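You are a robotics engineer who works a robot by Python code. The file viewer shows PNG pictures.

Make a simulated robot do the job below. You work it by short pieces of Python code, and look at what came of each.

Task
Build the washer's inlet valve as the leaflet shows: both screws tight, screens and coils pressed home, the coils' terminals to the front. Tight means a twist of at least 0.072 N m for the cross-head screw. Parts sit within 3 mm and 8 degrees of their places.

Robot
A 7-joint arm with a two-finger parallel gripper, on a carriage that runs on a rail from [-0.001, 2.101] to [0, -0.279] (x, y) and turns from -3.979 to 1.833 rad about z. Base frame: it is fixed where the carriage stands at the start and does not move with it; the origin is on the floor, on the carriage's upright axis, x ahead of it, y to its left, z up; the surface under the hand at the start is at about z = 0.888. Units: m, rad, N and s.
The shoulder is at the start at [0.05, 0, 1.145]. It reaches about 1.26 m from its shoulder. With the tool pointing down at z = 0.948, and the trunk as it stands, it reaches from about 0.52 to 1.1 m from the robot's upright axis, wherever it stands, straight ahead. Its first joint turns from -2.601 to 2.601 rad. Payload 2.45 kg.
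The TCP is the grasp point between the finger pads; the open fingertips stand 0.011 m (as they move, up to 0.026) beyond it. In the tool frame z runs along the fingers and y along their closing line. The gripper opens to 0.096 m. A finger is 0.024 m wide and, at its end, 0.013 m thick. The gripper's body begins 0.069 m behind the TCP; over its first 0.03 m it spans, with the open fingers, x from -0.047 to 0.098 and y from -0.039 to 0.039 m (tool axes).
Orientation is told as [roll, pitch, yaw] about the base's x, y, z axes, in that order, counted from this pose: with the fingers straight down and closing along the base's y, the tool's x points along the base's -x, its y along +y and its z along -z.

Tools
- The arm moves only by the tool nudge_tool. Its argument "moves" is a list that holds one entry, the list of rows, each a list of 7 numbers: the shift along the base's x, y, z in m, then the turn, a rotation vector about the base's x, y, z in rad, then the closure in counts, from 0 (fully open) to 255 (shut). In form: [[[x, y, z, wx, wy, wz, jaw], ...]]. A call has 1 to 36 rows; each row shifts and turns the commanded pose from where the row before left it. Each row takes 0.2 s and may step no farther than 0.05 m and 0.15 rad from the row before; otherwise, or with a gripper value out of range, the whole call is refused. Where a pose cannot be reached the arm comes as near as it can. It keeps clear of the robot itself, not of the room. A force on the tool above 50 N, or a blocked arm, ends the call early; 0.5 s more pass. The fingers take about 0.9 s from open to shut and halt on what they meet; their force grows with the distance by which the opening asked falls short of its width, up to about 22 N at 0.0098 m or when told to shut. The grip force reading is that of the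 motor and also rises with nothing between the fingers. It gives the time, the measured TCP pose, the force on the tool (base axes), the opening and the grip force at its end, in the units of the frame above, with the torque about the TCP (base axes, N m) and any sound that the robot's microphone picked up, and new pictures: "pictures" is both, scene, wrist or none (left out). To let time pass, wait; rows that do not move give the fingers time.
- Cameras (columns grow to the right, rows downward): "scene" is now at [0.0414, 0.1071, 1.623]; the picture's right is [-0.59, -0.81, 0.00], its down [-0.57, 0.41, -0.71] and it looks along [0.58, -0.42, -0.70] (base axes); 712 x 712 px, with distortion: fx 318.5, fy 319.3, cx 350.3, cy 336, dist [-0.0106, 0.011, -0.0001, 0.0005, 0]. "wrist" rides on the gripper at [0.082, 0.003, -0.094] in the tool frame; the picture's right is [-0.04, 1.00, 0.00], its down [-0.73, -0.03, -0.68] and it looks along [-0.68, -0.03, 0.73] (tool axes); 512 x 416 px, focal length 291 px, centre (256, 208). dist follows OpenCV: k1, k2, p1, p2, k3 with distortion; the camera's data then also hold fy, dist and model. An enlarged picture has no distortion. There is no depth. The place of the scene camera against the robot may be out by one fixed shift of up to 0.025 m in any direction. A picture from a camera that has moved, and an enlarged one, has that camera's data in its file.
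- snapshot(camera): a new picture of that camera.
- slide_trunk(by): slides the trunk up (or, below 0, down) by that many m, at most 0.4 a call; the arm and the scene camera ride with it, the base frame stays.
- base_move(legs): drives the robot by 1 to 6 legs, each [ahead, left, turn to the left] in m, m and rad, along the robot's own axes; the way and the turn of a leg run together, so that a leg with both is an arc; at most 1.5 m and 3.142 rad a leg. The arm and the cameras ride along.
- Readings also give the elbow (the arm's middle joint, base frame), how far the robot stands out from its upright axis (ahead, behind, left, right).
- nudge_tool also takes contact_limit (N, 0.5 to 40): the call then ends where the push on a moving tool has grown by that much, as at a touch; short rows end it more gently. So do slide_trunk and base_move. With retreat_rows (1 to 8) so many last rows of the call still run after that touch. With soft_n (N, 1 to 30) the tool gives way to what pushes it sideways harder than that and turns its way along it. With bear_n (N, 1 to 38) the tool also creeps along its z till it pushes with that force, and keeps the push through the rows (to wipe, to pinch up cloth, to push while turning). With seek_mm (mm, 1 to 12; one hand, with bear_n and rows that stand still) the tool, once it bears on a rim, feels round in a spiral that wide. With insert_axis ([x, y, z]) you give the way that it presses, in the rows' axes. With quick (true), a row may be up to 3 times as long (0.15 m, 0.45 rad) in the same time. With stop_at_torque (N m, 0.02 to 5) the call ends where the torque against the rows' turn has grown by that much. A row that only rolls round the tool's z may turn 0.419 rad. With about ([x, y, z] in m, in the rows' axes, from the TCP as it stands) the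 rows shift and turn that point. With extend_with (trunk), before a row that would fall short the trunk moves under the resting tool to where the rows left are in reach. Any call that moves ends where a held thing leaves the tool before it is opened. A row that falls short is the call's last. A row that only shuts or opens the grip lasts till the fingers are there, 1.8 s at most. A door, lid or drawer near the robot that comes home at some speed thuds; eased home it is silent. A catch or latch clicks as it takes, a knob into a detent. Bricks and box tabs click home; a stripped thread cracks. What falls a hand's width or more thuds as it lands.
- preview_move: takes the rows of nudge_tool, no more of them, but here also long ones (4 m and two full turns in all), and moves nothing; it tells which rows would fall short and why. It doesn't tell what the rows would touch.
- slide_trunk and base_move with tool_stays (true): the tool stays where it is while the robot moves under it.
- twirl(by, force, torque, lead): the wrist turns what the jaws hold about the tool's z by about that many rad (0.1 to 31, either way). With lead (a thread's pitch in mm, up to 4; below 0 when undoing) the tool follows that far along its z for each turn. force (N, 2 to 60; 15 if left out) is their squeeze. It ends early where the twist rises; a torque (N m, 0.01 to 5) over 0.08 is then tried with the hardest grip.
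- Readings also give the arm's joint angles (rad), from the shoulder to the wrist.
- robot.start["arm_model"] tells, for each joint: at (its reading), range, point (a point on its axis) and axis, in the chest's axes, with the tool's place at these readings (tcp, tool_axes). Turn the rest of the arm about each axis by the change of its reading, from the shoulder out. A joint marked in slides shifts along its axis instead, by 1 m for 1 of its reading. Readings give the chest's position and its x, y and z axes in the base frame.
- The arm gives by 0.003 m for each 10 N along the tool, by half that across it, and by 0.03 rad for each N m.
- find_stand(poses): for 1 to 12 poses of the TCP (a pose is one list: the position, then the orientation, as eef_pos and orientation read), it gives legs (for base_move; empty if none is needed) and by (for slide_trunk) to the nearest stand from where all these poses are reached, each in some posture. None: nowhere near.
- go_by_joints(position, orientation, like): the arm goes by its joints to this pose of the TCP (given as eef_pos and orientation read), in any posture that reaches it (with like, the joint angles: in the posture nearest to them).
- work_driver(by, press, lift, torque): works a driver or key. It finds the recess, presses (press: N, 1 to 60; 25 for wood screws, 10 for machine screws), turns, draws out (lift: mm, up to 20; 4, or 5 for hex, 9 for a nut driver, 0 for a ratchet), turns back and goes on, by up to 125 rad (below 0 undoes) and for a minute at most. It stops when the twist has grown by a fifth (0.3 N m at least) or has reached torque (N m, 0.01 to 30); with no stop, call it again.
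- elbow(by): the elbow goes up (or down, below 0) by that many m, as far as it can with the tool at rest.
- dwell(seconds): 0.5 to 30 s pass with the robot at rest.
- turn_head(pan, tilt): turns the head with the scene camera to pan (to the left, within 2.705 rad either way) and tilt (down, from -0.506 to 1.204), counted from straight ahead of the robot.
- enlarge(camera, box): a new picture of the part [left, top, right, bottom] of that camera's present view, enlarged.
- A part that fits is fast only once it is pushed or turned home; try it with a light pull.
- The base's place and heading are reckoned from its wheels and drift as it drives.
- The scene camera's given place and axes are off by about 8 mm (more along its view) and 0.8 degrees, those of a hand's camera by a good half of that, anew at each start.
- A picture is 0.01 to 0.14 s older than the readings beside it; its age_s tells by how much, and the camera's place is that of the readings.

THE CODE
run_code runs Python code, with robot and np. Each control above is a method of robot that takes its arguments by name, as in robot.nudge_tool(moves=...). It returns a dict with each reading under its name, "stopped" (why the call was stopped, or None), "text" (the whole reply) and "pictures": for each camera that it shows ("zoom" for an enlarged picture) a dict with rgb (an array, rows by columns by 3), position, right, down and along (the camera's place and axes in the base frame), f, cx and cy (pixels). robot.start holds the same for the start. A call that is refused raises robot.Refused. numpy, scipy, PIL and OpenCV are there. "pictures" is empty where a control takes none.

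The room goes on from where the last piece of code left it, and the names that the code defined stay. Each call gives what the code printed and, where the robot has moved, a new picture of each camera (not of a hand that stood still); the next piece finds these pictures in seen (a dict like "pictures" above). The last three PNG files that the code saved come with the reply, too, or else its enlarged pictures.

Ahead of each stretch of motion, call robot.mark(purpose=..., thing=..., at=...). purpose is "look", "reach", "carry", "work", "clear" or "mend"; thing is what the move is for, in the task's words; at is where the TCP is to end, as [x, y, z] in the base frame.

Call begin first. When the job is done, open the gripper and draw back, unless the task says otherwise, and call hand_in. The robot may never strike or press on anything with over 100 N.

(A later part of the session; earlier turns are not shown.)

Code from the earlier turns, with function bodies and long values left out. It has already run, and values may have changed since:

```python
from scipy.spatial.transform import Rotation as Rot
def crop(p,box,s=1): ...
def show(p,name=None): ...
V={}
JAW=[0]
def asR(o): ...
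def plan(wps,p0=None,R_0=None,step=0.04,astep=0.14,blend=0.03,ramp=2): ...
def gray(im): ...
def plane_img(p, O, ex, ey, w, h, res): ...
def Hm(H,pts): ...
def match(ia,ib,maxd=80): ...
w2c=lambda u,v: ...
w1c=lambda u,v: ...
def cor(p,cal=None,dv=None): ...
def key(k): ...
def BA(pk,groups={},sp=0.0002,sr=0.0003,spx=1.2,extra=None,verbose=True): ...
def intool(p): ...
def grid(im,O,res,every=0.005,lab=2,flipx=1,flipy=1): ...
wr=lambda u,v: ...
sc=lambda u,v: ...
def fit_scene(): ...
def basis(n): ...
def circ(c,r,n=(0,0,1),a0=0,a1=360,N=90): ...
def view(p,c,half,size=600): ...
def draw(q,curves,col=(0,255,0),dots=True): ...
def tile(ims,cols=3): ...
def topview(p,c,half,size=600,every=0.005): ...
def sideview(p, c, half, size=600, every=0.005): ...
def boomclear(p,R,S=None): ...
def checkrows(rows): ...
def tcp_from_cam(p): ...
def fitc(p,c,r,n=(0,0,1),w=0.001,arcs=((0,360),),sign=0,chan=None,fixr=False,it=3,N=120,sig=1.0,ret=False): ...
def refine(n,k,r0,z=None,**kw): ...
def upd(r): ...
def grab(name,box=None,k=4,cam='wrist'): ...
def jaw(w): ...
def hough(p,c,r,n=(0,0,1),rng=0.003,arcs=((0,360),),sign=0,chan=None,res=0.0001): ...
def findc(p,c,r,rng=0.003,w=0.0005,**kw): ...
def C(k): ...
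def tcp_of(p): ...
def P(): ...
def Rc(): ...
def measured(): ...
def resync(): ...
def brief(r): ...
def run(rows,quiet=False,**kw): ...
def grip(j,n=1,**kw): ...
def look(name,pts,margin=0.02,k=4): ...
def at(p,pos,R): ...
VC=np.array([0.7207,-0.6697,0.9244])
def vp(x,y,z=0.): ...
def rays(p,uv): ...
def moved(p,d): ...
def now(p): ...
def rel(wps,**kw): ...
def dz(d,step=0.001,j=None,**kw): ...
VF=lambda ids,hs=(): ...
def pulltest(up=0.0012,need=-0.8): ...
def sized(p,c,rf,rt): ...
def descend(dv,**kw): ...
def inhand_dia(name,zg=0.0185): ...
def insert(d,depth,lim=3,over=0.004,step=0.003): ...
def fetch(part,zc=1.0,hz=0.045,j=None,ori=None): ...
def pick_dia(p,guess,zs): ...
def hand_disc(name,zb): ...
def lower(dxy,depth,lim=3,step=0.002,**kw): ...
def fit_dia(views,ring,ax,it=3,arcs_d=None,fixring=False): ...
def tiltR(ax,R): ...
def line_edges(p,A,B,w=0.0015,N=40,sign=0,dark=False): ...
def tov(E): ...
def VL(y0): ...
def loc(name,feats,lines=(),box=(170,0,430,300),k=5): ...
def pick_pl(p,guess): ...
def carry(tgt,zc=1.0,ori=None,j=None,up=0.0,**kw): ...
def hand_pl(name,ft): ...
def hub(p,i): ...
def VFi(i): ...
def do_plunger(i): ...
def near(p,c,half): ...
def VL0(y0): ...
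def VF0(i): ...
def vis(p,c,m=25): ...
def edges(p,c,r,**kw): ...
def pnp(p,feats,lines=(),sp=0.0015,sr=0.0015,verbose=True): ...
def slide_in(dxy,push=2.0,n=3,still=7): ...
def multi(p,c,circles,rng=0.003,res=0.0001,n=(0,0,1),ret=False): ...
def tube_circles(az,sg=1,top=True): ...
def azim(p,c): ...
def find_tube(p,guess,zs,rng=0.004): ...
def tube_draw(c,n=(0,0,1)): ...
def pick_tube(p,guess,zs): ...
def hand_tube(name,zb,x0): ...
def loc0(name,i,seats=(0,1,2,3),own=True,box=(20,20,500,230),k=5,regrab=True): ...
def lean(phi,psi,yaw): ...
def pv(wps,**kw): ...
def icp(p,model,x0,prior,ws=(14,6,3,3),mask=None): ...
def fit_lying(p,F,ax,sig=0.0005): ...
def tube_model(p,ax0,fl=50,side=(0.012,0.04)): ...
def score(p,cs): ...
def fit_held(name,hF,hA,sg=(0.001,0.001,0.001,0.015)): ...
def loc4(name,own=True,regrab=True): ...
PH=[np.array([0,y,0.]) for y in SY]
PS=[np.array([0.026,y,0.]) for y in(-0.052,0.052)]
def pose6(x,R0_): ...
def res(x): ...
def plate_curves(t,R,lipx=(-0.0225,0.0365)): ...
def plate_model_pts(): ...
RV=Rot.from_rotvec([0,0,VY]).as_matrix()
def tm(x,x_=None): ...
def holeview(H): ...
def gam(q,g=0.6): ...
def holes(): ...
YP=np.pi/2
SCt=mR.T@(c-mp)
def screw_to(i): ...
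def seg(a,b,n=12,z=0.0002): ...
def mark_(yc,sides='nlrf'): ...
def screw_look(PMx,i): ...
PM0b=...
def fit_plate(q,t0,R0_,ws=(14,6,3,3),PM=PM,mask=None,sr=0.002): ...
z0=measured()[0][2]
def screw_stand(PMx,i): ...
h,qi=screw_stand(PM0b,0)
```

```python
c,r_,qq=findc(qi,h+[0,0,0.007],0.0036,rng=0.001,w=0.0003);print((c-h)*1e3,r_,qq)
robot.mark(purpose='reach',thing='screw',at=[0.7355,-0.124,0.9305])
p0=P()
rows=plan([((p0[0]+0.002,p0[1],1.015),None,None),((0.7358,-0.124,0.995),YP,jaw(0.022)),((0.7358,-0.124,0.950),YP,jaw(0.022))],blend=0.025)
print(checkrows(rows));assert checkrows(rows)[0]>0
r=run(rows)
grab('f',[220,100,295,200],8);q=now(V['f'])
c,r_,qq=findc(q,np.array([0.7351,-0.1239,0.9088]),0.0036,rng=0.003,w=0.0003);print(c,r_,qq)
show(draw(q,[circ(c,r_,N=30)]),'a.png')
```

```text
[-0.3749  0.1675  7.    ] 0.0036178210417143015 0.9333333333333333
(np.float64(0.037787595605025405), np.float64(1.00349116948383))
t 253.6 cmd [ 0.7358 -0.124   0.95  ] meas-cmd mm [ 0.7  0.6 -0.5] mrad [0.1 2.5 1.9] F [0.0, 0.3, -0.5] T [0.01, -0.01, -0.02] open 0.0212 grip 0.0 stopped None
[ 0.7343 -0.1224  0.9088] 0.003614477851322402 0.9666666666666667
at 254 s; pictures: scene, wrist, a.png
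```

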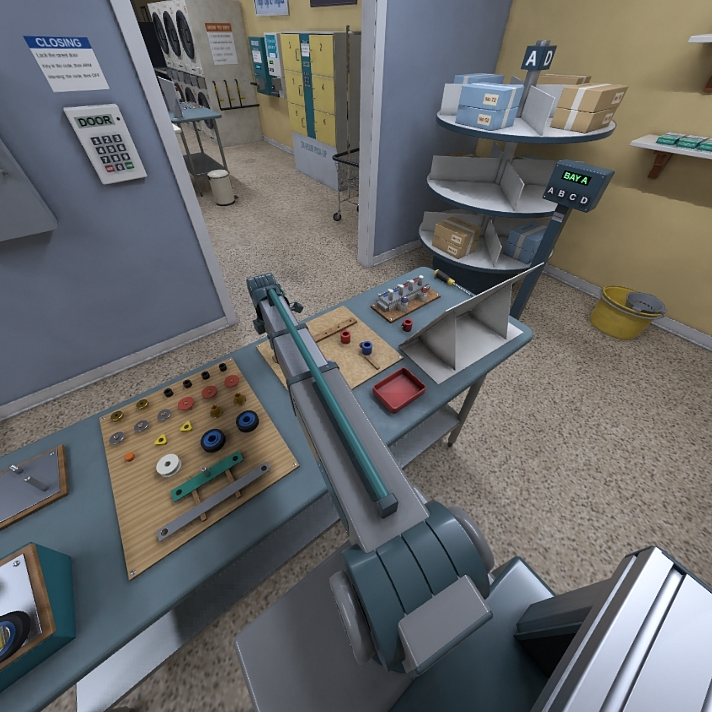

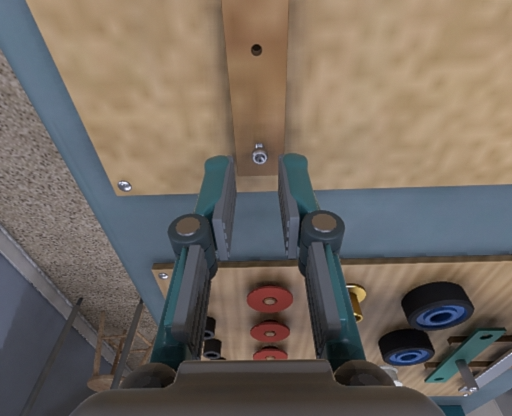

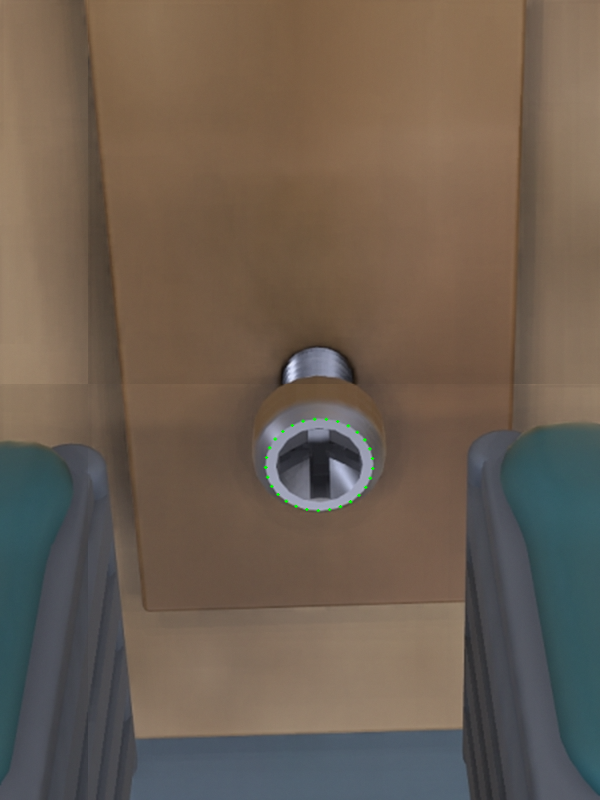

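```python
tg=c+[0,0,0.0203]-Rc()[:,1]*0.0004
d=tg-measured()[0];print(d)
r=descend(d)
r=grip(255)
grab('g',[225,130,300,205],8);q=now(V['g']);mp,mR=measured()
c,r_,qq=findc(q,mp+mR@SCt,0.0036,rng=0.002,w=0.0003);print(c,r_,qq,mR.T@(c-mp))
show(draw(q,[circ(c,r_,N=30)]),'c.png')
assert 0.008<r['opening']<0.0095 and qq>0.8
SCt=mR.T@(c-mp)
r=screw_to(1)
PM1=mark_(26)+mark_(-26)+mark_(78,'f')+[circ(PS[1],0.0033,a0=180,a1=360,N=20),seg((13.5,-35),(13.5,45),40,0),circ(PH[2],0.010,a0=-130,a1=20,N=30),circ(PH[1],0.010,a0=-130,a1=20,N=30)]
h,tip=screw_look(PM1,1)
```

```text
[-0.0018  0.001  -0.0204]
t 254.4 cmd [ 0.734  -0.123   0.9296] meas-cmd mm [ 0.8  0.6 -0.2] mrad [-0.1  1.6  1.7] F [0.6, 0.7, -0.2] T [0.02, -0.01, -0.01] open 0.0212 grip 0.0 stopped None
t 255.1 cmd [ 0.734  -0.123   0.9296] meas-cmd mm [ 0.7  0.6 -0.2] mrad [-0.1  1.5  1.7] F [-0.4, 0.4, 0.1] T [0.0, -0.01, 0.01] open 0.0089 grip 21.9 stopped None
   mean force: [0.27, -0.29, 0.16]
[ 0.7343 -0.1234  0.9095] 0.0035924002485002594 1.0 [0.0011 0.0004 0.0199]
t 259.6 cmd [ 0.7467 -0.6147  0.9778] meas-cmd mm [ 1.4 -0.8  0.2] mrad [-0.3  2.1  2. ] F [-0.2, 0.6, -0.2] T [-0.02, 0.01, 0.02] open 0.0089 grip 21.5 stopped None
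[0.0001 0.0023 0.0031] [ 0.0003  0.0002 -0.0015] 0.4644692078400637
[0.0011 0.0004 0.0199] 0.0036116721295739477 1.0
hole [ 0.7469 -0.6154  0.9275] tip [ 0.7477 -0.6166  0.9388] [ -0.8555   1.1726 -11.2739]
at 260 s; pictures: scene, wrist, c.png, a.png, b.png
```

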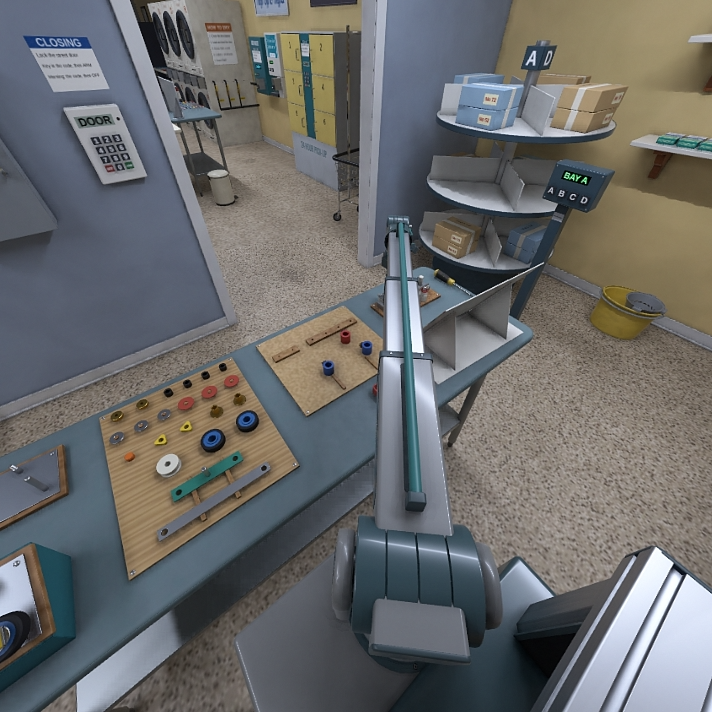

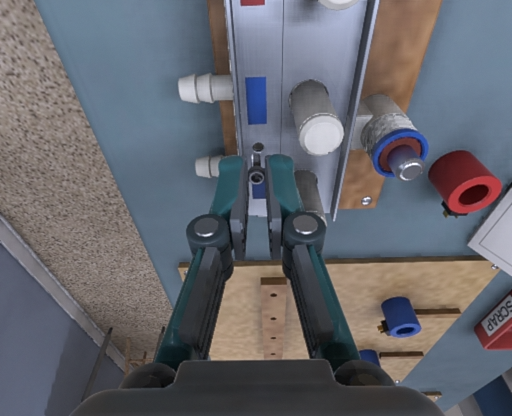

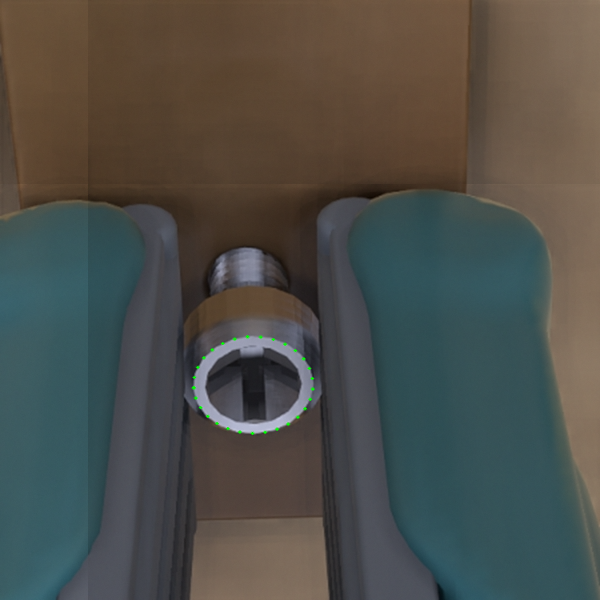

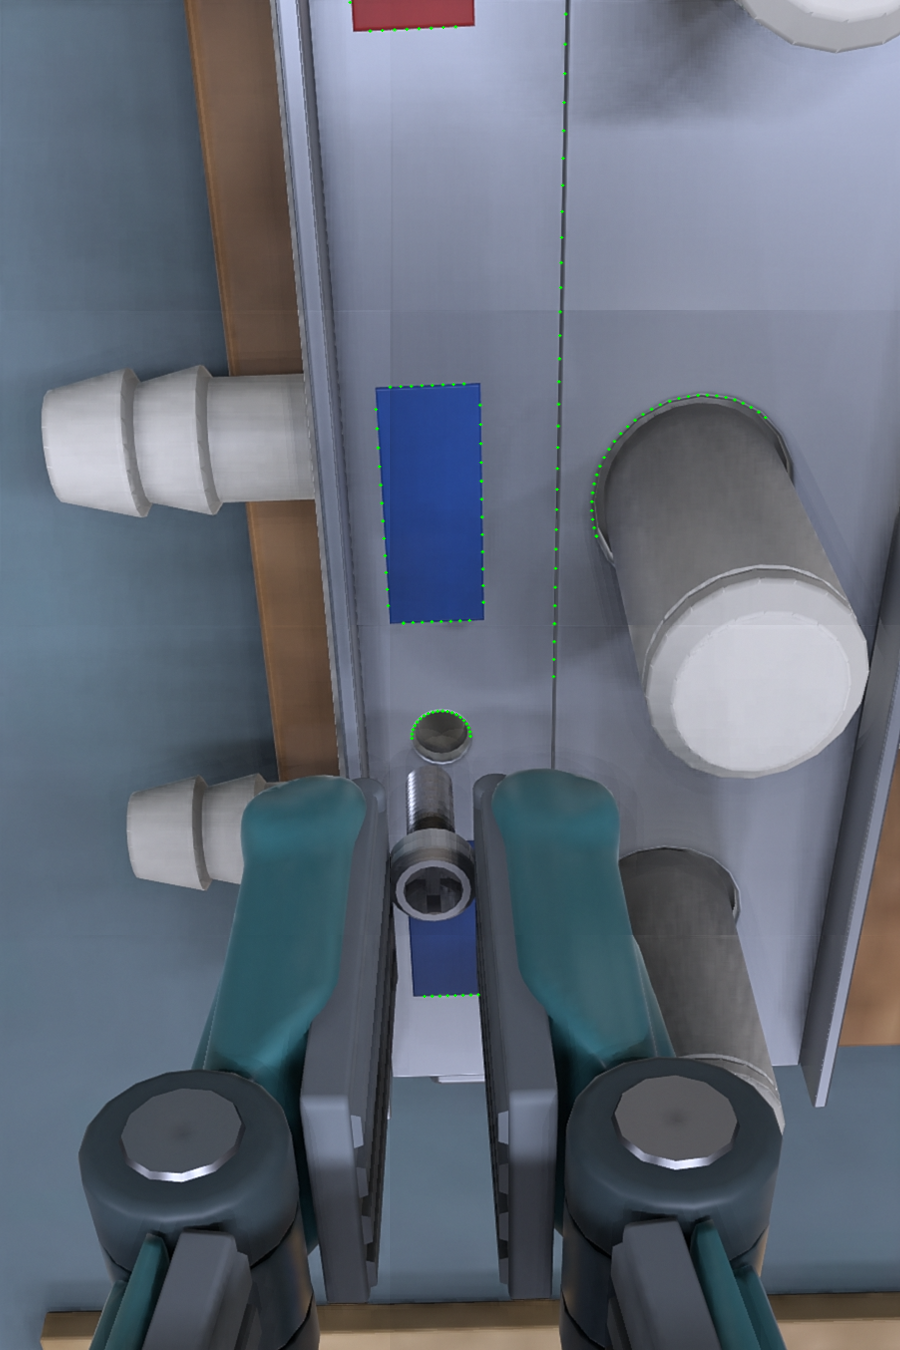

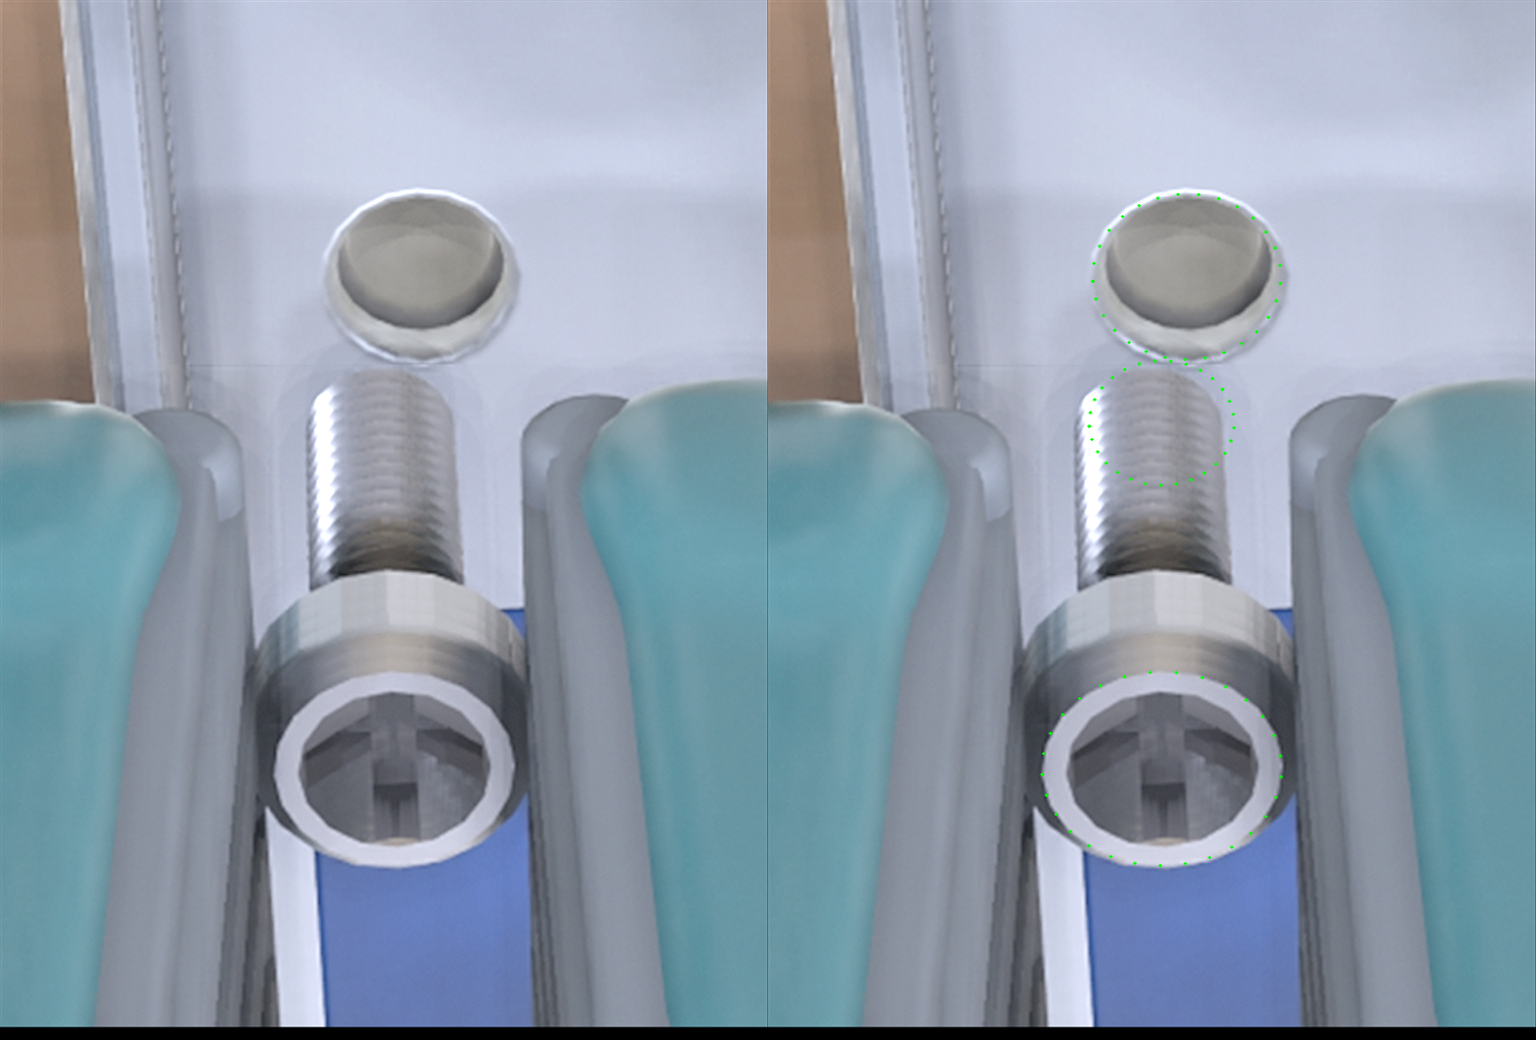

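```python
r=descend([-0.0012,0.00085,-0.009])
h,tip=screw_look(PM1,1)
```

```text
t 260.2 cmd [ 0.7455 -0.6139  0.9688] meas-cmd mm [-0.5 -0.6 -0.1] mrad [-0.5  2.3  2. ] F [0.0, 0.1, -0.7] T [0.0, 0.0, 0.04] open 0.0089 grip 22.0 stopped None
[-0.0013  0.0017  0.0028] [-0.0001  0.0004 -0.001 ] 0.4581298865570212
[0.001  0.0004 0.0199] 0.003611331205401809 0.8916666666666667
hole [ 0.7455 -0.616   0.9272] tip [ 0.7446 -0.6155  0.9295] [ 0.8989 -0.47   -2.3217]
at 260 s; pictures: scene, wrist, a.png, b.png
```

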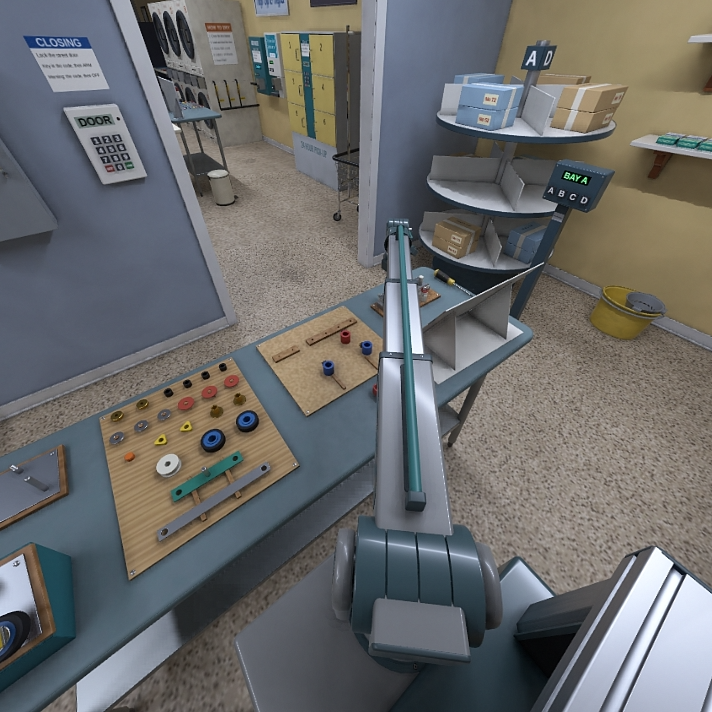

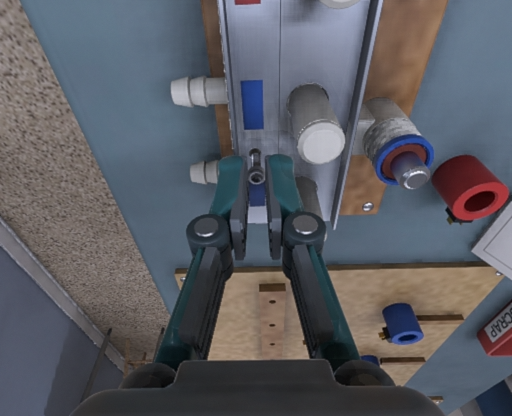

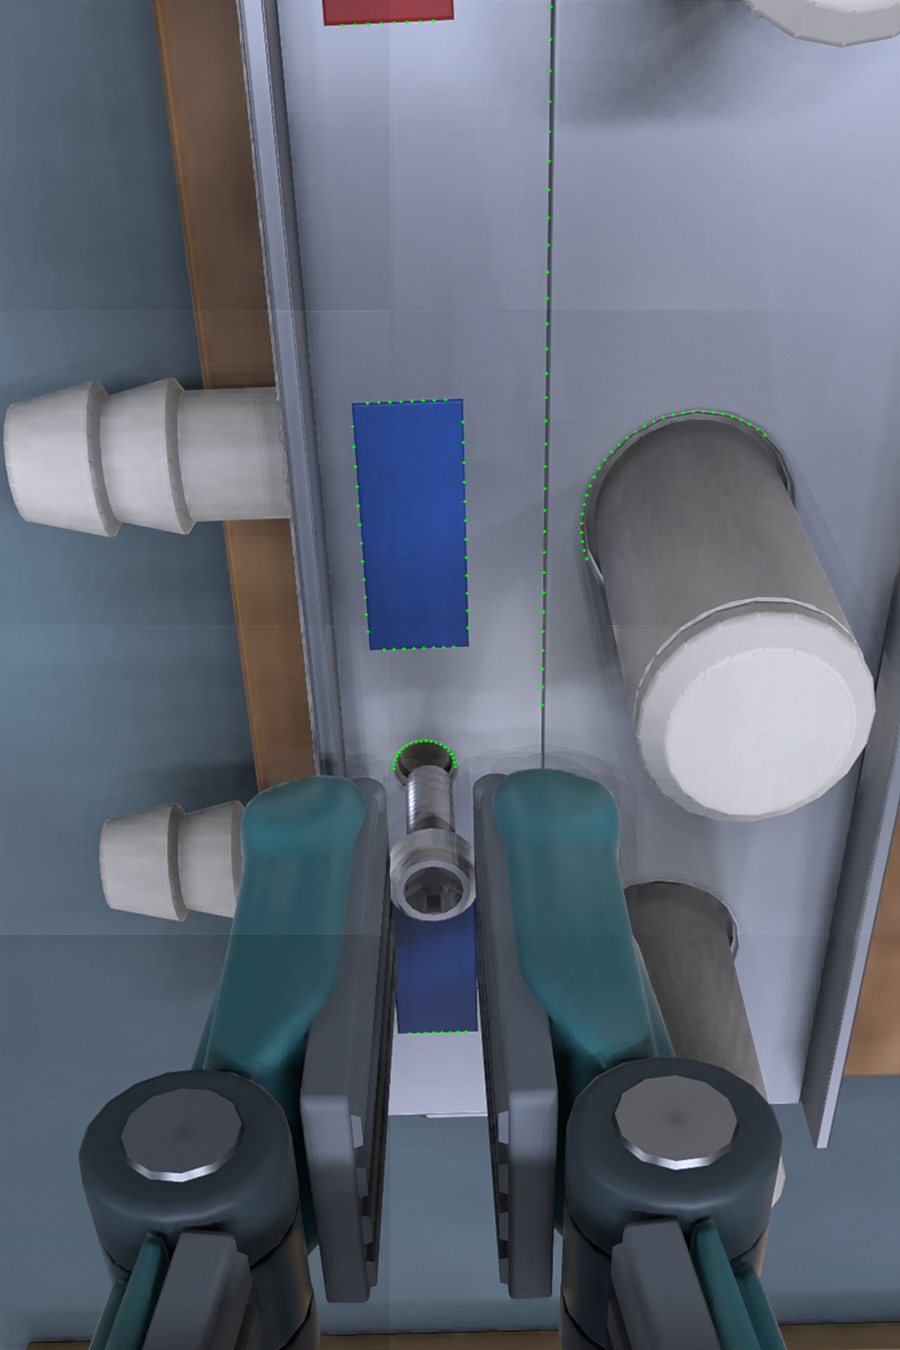

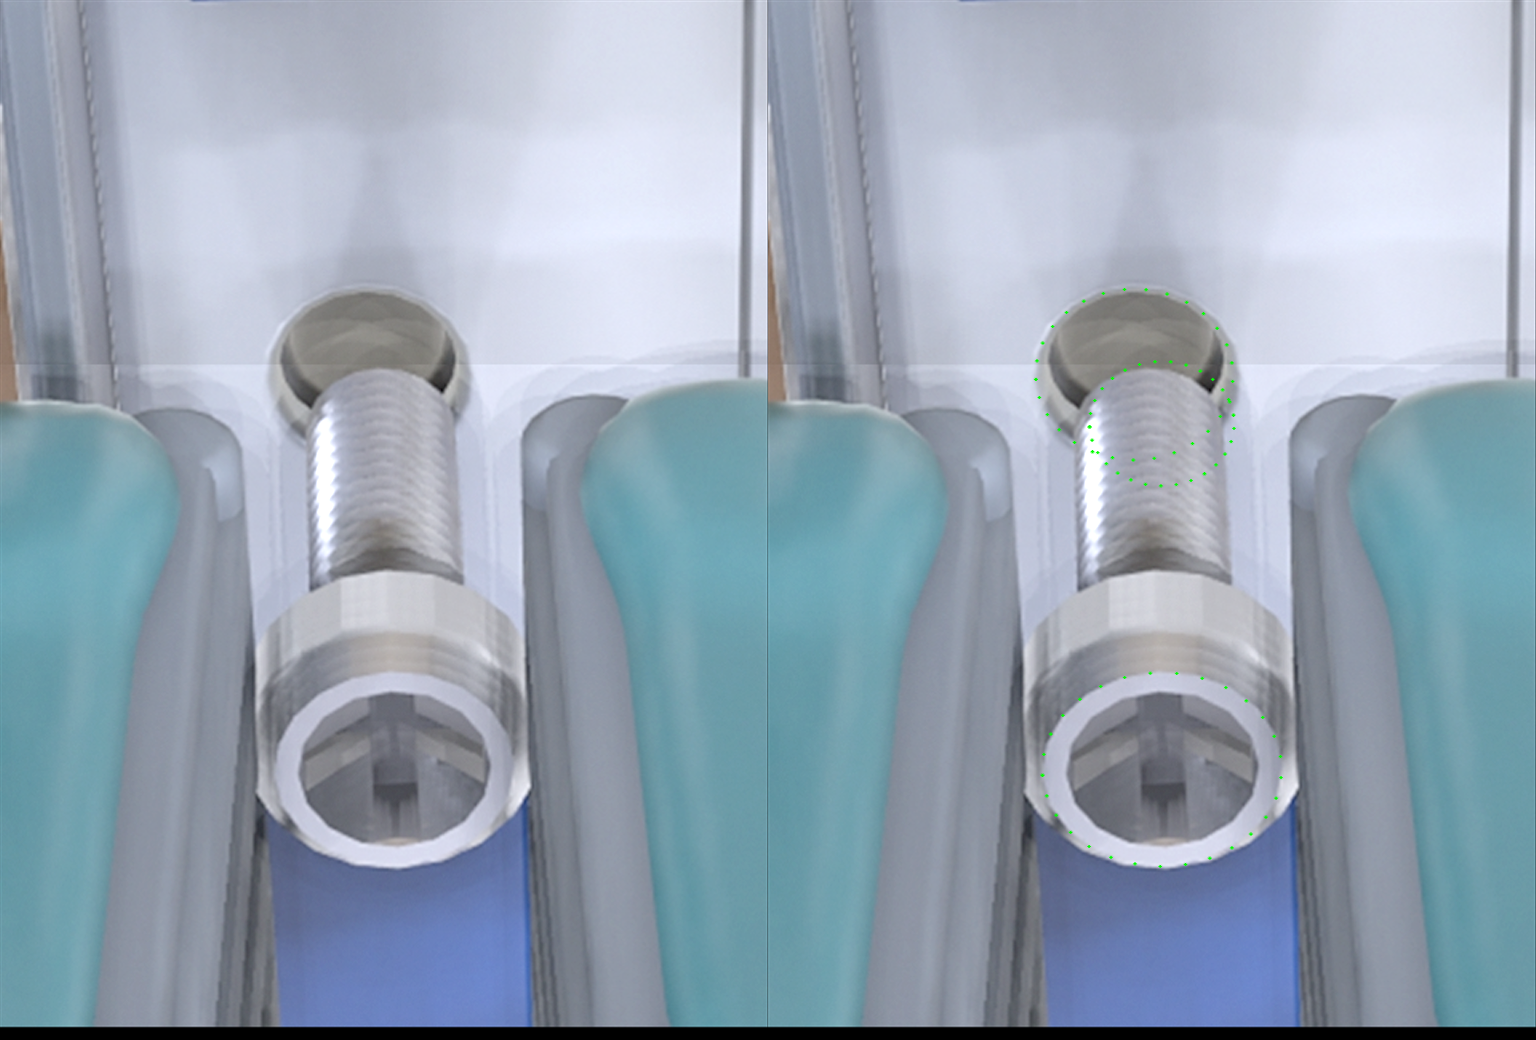

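```python
z0=measured()[0][2]
r=lower((0.0005,-0.0005),0.0072,lim=2.5,step=0.001)
print('sank',z0-measured()[0][2])
h,tip=screw_look(PM1,1)
```

```text
t 261.9 cmd [ 0.7468 -0.6139  0.9666] meas-cmd mm [0. 0. 0.] mrad [0. 0. 0.] F [-1.2, 0.0, 0.2] T [0.0, -0.01, 0.02] open 0.0089 grip 22.0 stopped stopped in row 6: the force on the tool changed by as much as was asked; the commanded pose now lies on the row's line, as far along as the tool got
   stopped in row 6: the force on the tool changed by as much as was asked; the commanded pose now lies on the row's line, as far along as the tool got
sank 0.0020421893698692184
[-0.0007  0.0022  0.0036] [ 0.0004  0.0004 -0.0014] 0.43874946270304405
[0.001  0.0004 0.0199] 0.0036051945197939175 0.8416666666666667
hole [ 0.7461 -0.6155  0.928 ] tip [ 0.7464 -0.6149  0.9274] [-0.3084 -0.574   0.5412]
at 262 s; pictures: scene, wrist, a.png, b.png
```

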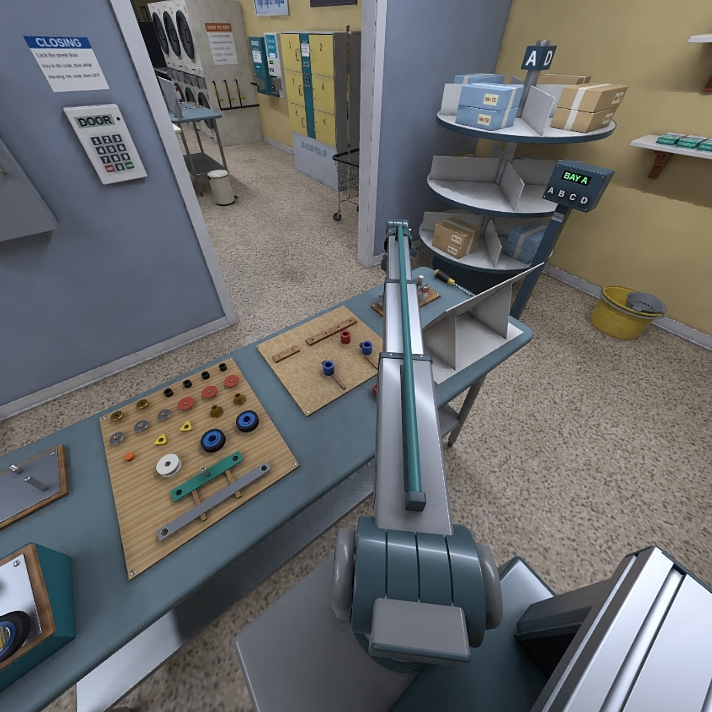

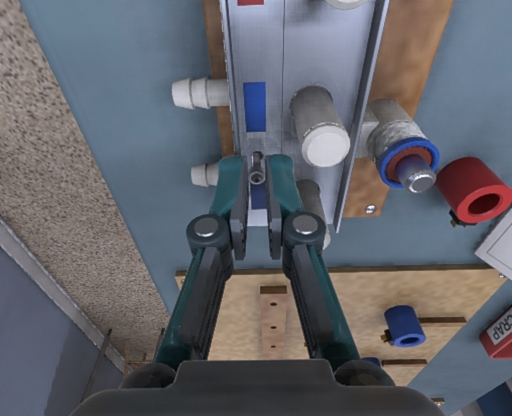

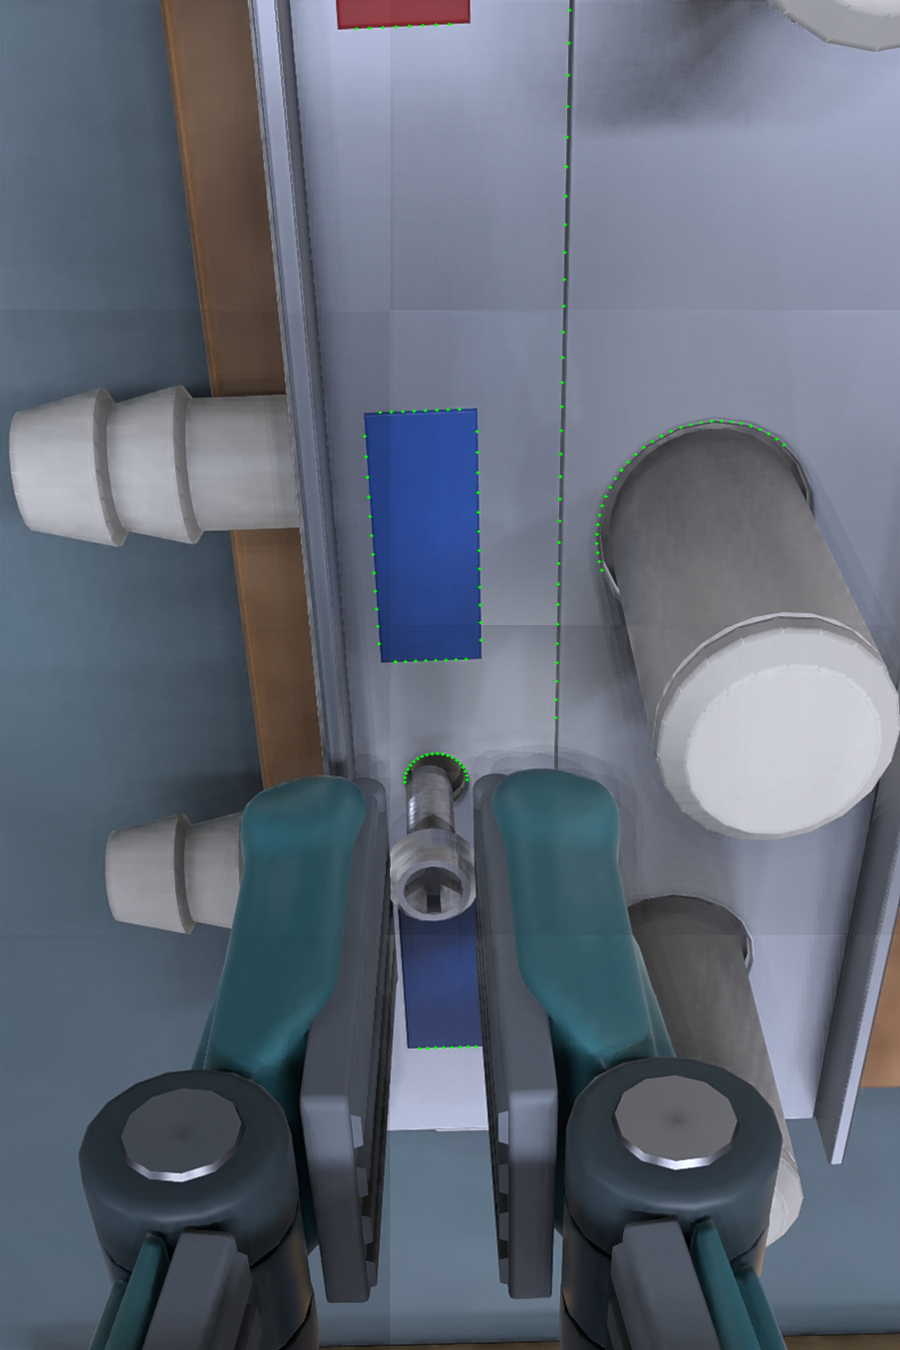

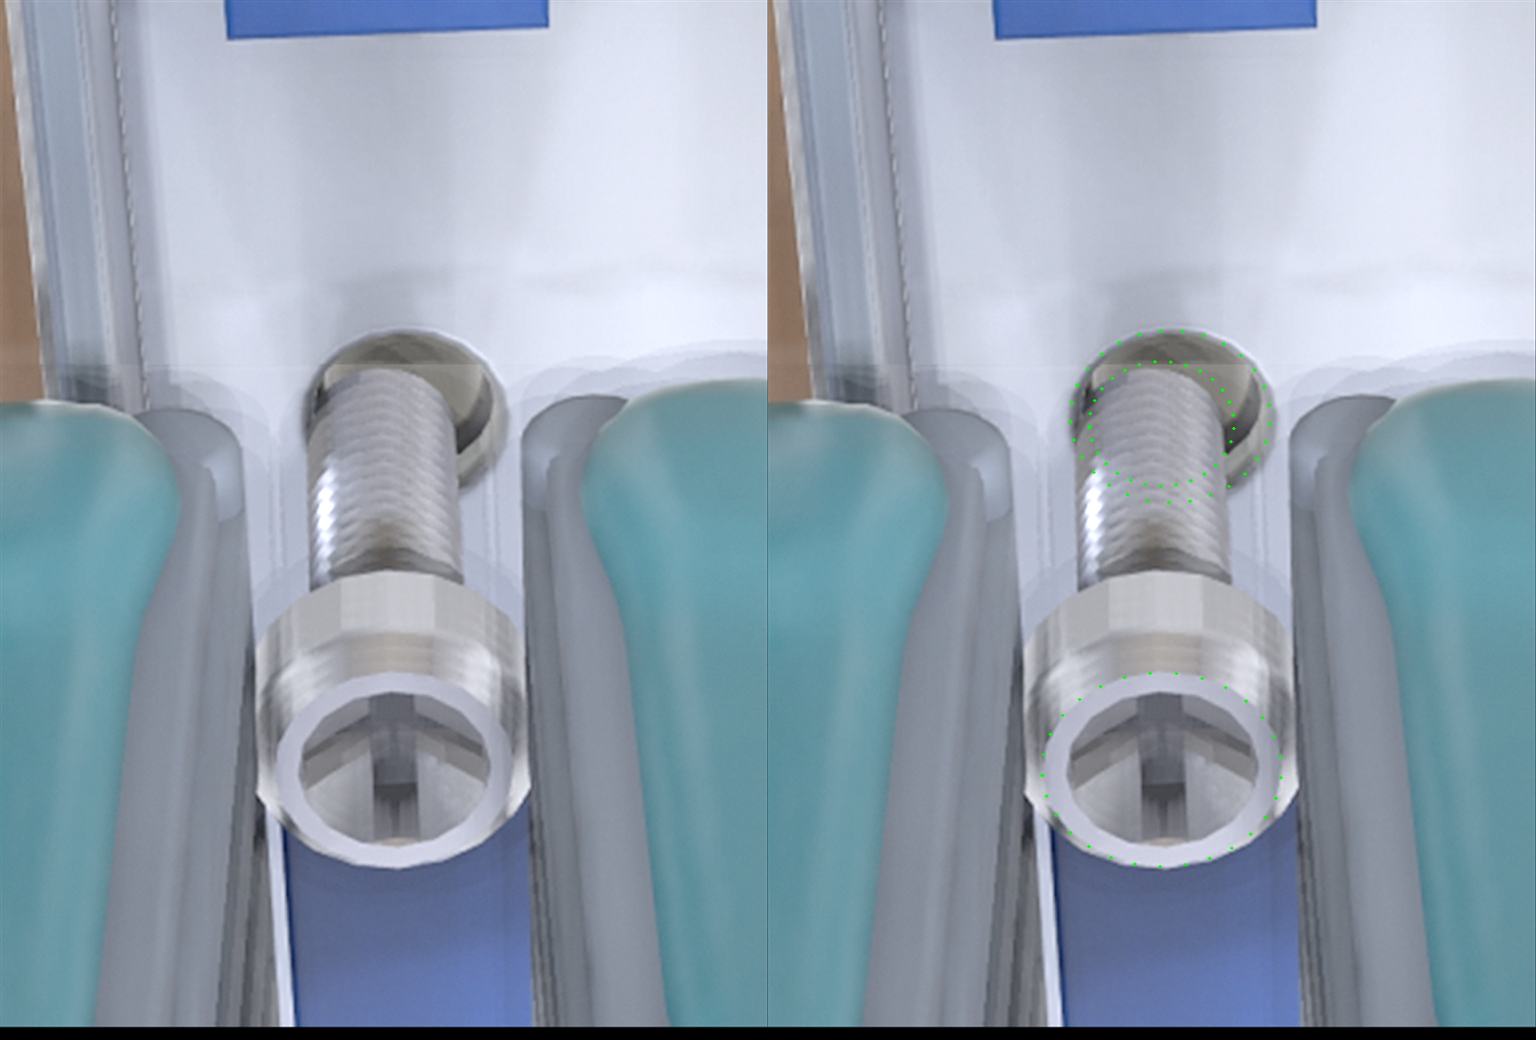

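```python
z0=measured()[0][2];j=JAW[0]
r=run([[-0.00065,-0.0007,0.0002,0,0,0,j]]+[[0,0,-0.0009,0,0,0,j]]*6,contact_limit=2.5)
print('sank',z0-measured()[0][2])
h,tip=screw_look(PM1,1)
```

```text
t 263.7 cmd [ 0.7462 -0.6146  0.9614] meas-cmd mm [ 0.1 -0.4  0.1] mrad [-0.   0.3  0.6] F [0.2, -0.2, -0.5] T [0.0, -0.01, -0.02] open 0.0089 grip 21.7 stopped None
sank 0.005051913728257973
[-0.0005  0.002   0.0033] [ 0.0015  0.0005 -0.0008] 0.47350414496650745
[0.0005 0.0009 0.0199] 0.0035522764659559475 0.625
hole [ 0.7462 -0.6157  0.9278] tip [ 0.7453 -0.6155  0.9224] [ 0.9494 -0.1944  5.4022]
at 264 s; pictures: scene, wrist, a.png, b.png
```

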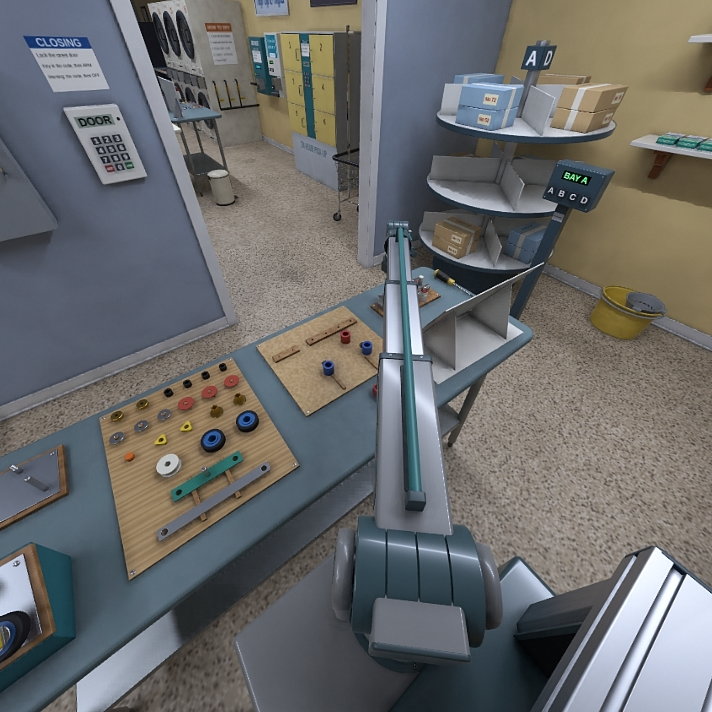

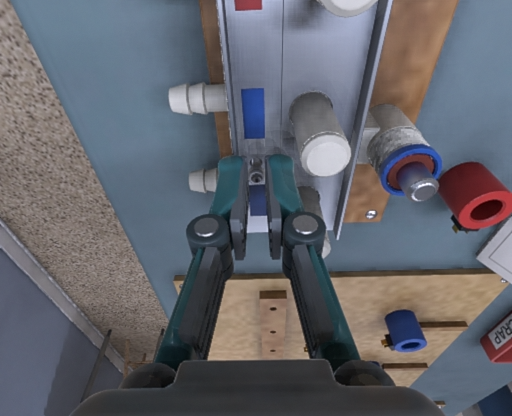

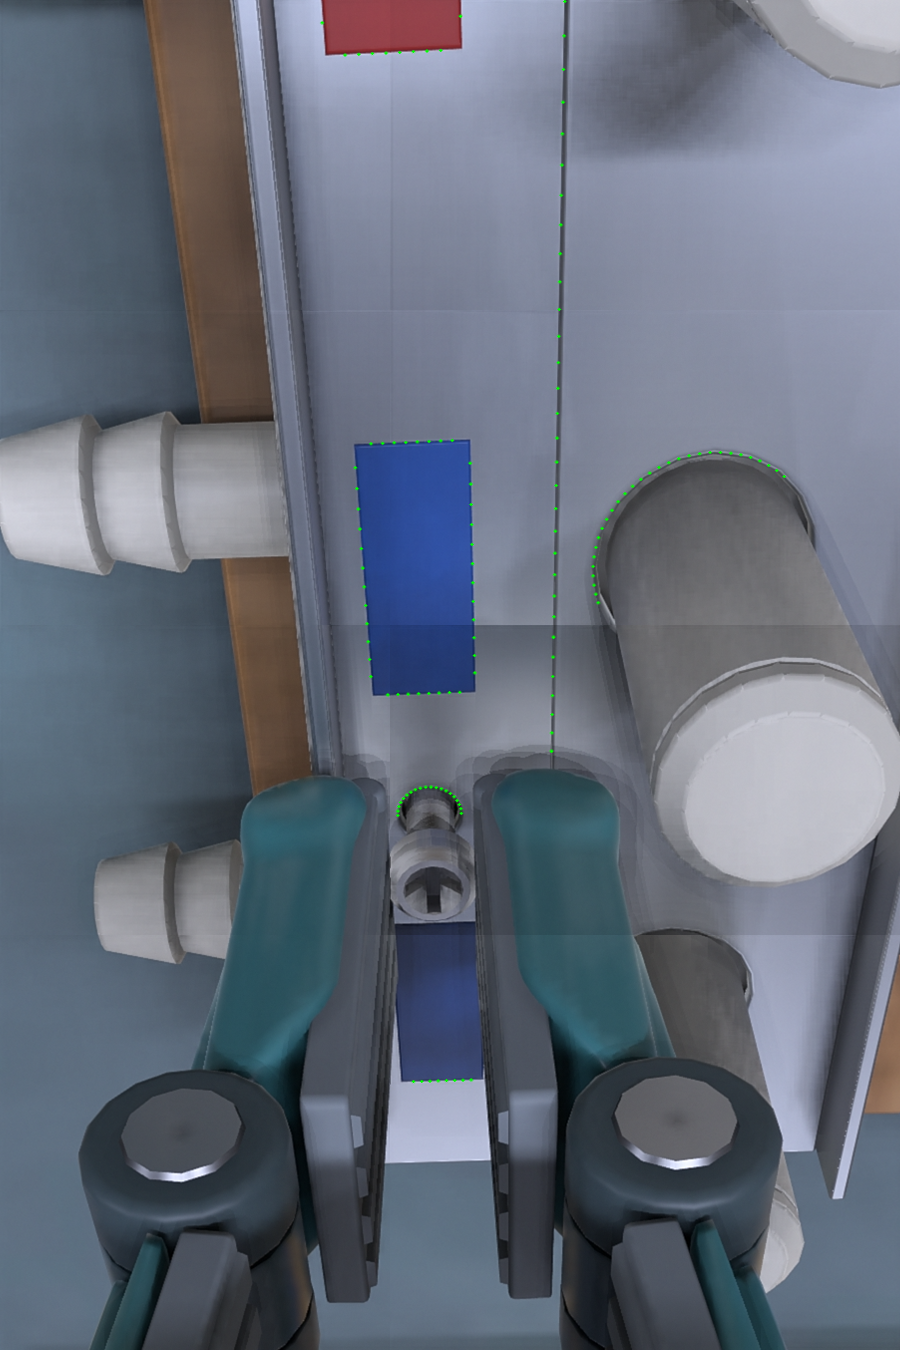

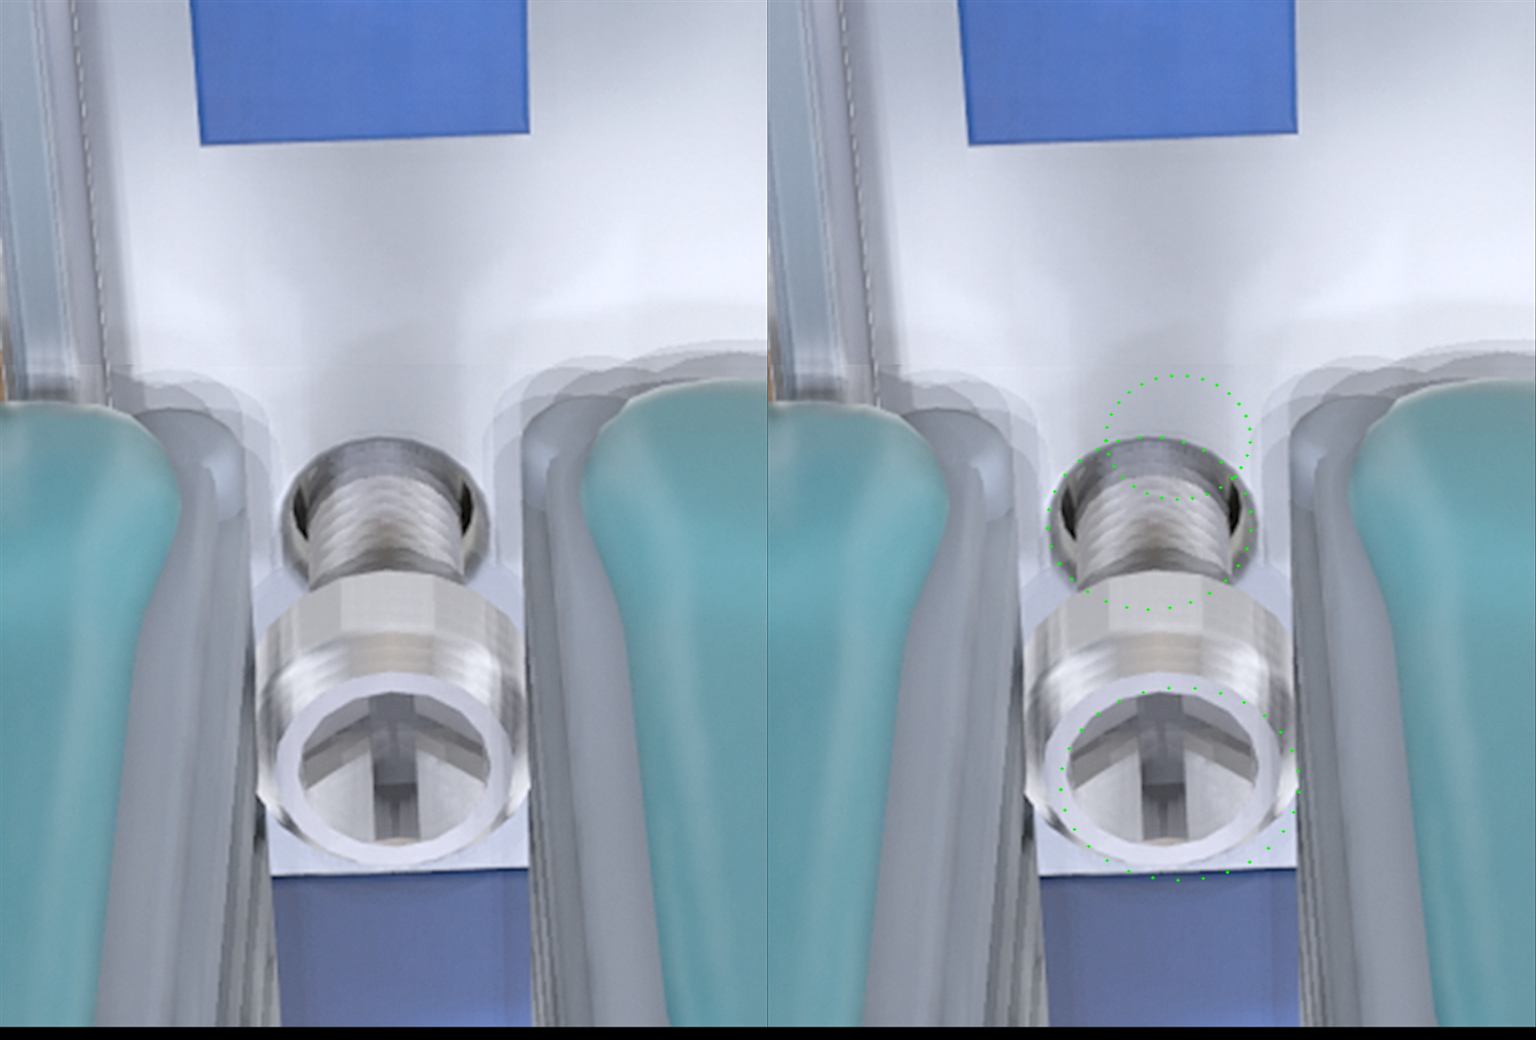

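```python
robot.mark(purpose='clear',thing='screw',at=[0.7462,-0.6146,1.0])
r=run([[0,0,0.0,0,0,0,jaw(0.017)],[0,0,0.002,0,0,0,jaw(0.017)],[0,0,0.008,0,0,0,jaw(0.017)]])
h,qi=screw_stand(PM1,1)
c,r_,qq=findc(qi,h+[0,0,0.007],0.0036,rng=0.001,w=0.0003);print((c-h)*1e3,r_,qq)
print(r['text'])
print(robot.start['arm_model'])
```

```text
t 265.0 cmd [ 0.7462 -0.6146  0.9714] meas-cmd mm [-0.3  0.7 -1. ] mrad [-0.5 -0.  -0.1] F [-0.4, 0.0, 0.7] T [0.0, -0.01, 0.03] open 0.0172 grip 0.0 stopped None
[-0.0003  0.0027  0.0033] [-0.0001  0.0004 -0.0024] 0.481961927395522
[-0.1322  0.0795  7.    ] 0.0036119800809812537 0.875
time_s: 265.0
eef_pos: [0.7451, -0.6134, 0.9707]
orientation: [0.001, 0.001, 1.572]
force: [-0.4, 0.0, 0.7]
wrist_torque: [0.0, -0.01, 0.03]
opening: 0.0172
finger_force: 0.0
joint angles: [0.723, 1.553, 0.234, 0.234, -0.002, -1.555, -2.295]
elbow: [0.6685, -0.5501, 1.1876]
joints allow a turn about the tool's z of: [5.236, -0.698]
trunk travel left (down, up): [-0.708, 0.002]
robot x, y, heading: [-0.0004, 0.0008, 0.001]
stands out: [0.798, 0.219, 2.311, 0.722]
chest position: [0.0005, 0.0006, 1.2026]
chest axes: [[1.0, 0.0, 0.0], [0.0, 1.0, 0.0], [0.0, 0.0, 1.0]]
head pan, tilt: [-0.628, 0.778]
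{'at': [0.68242, 2.00416, 0.12217, 0.12863, 0.0, -2.00416, -0.68242], 'range': [[-2.56563, 2.56563], [0.66323, 2.40855], [0.0, 0.29671], [0.0, 0.29671], [-2.86234, 2.86234], [-2.00713, 2.00713], [-3.00197, 3.00197]], 'point': [[0.05, 0.0, -0.13], [0.05, 0.0, 0.0], [0.3755, -0.2645, 0.1941], [0.4802, -0.3496, 0.2565], [0.4802, -0.3496, 0.2565], [0.5506, -0.4069, 0.2985], [0.5506, -0.4069, 0.2335]], 'axis': [[0.0, 0.0, -1.0], [-0.6307, -0.776, 0.0], [0.7043, -0.5724, 0.4199], [0.7043, -0.5724, 0.4199], [0.7043, -0.5724, 0.4199], [-0.6307, -0.776, 0.0], [0.0, 0.0, -1.0]], 'slides': [False, False, True, True, False, False, False], 'tcp': [0.5506, -0.4069, 0.0819], 'tool_axes': [[-1.0, 0.0, 0.0], [0.0, 1.0, 0.0], [0.0, 0.0, -1.0]]}
at 265 s; pictures: scene, wrist, b.png
```

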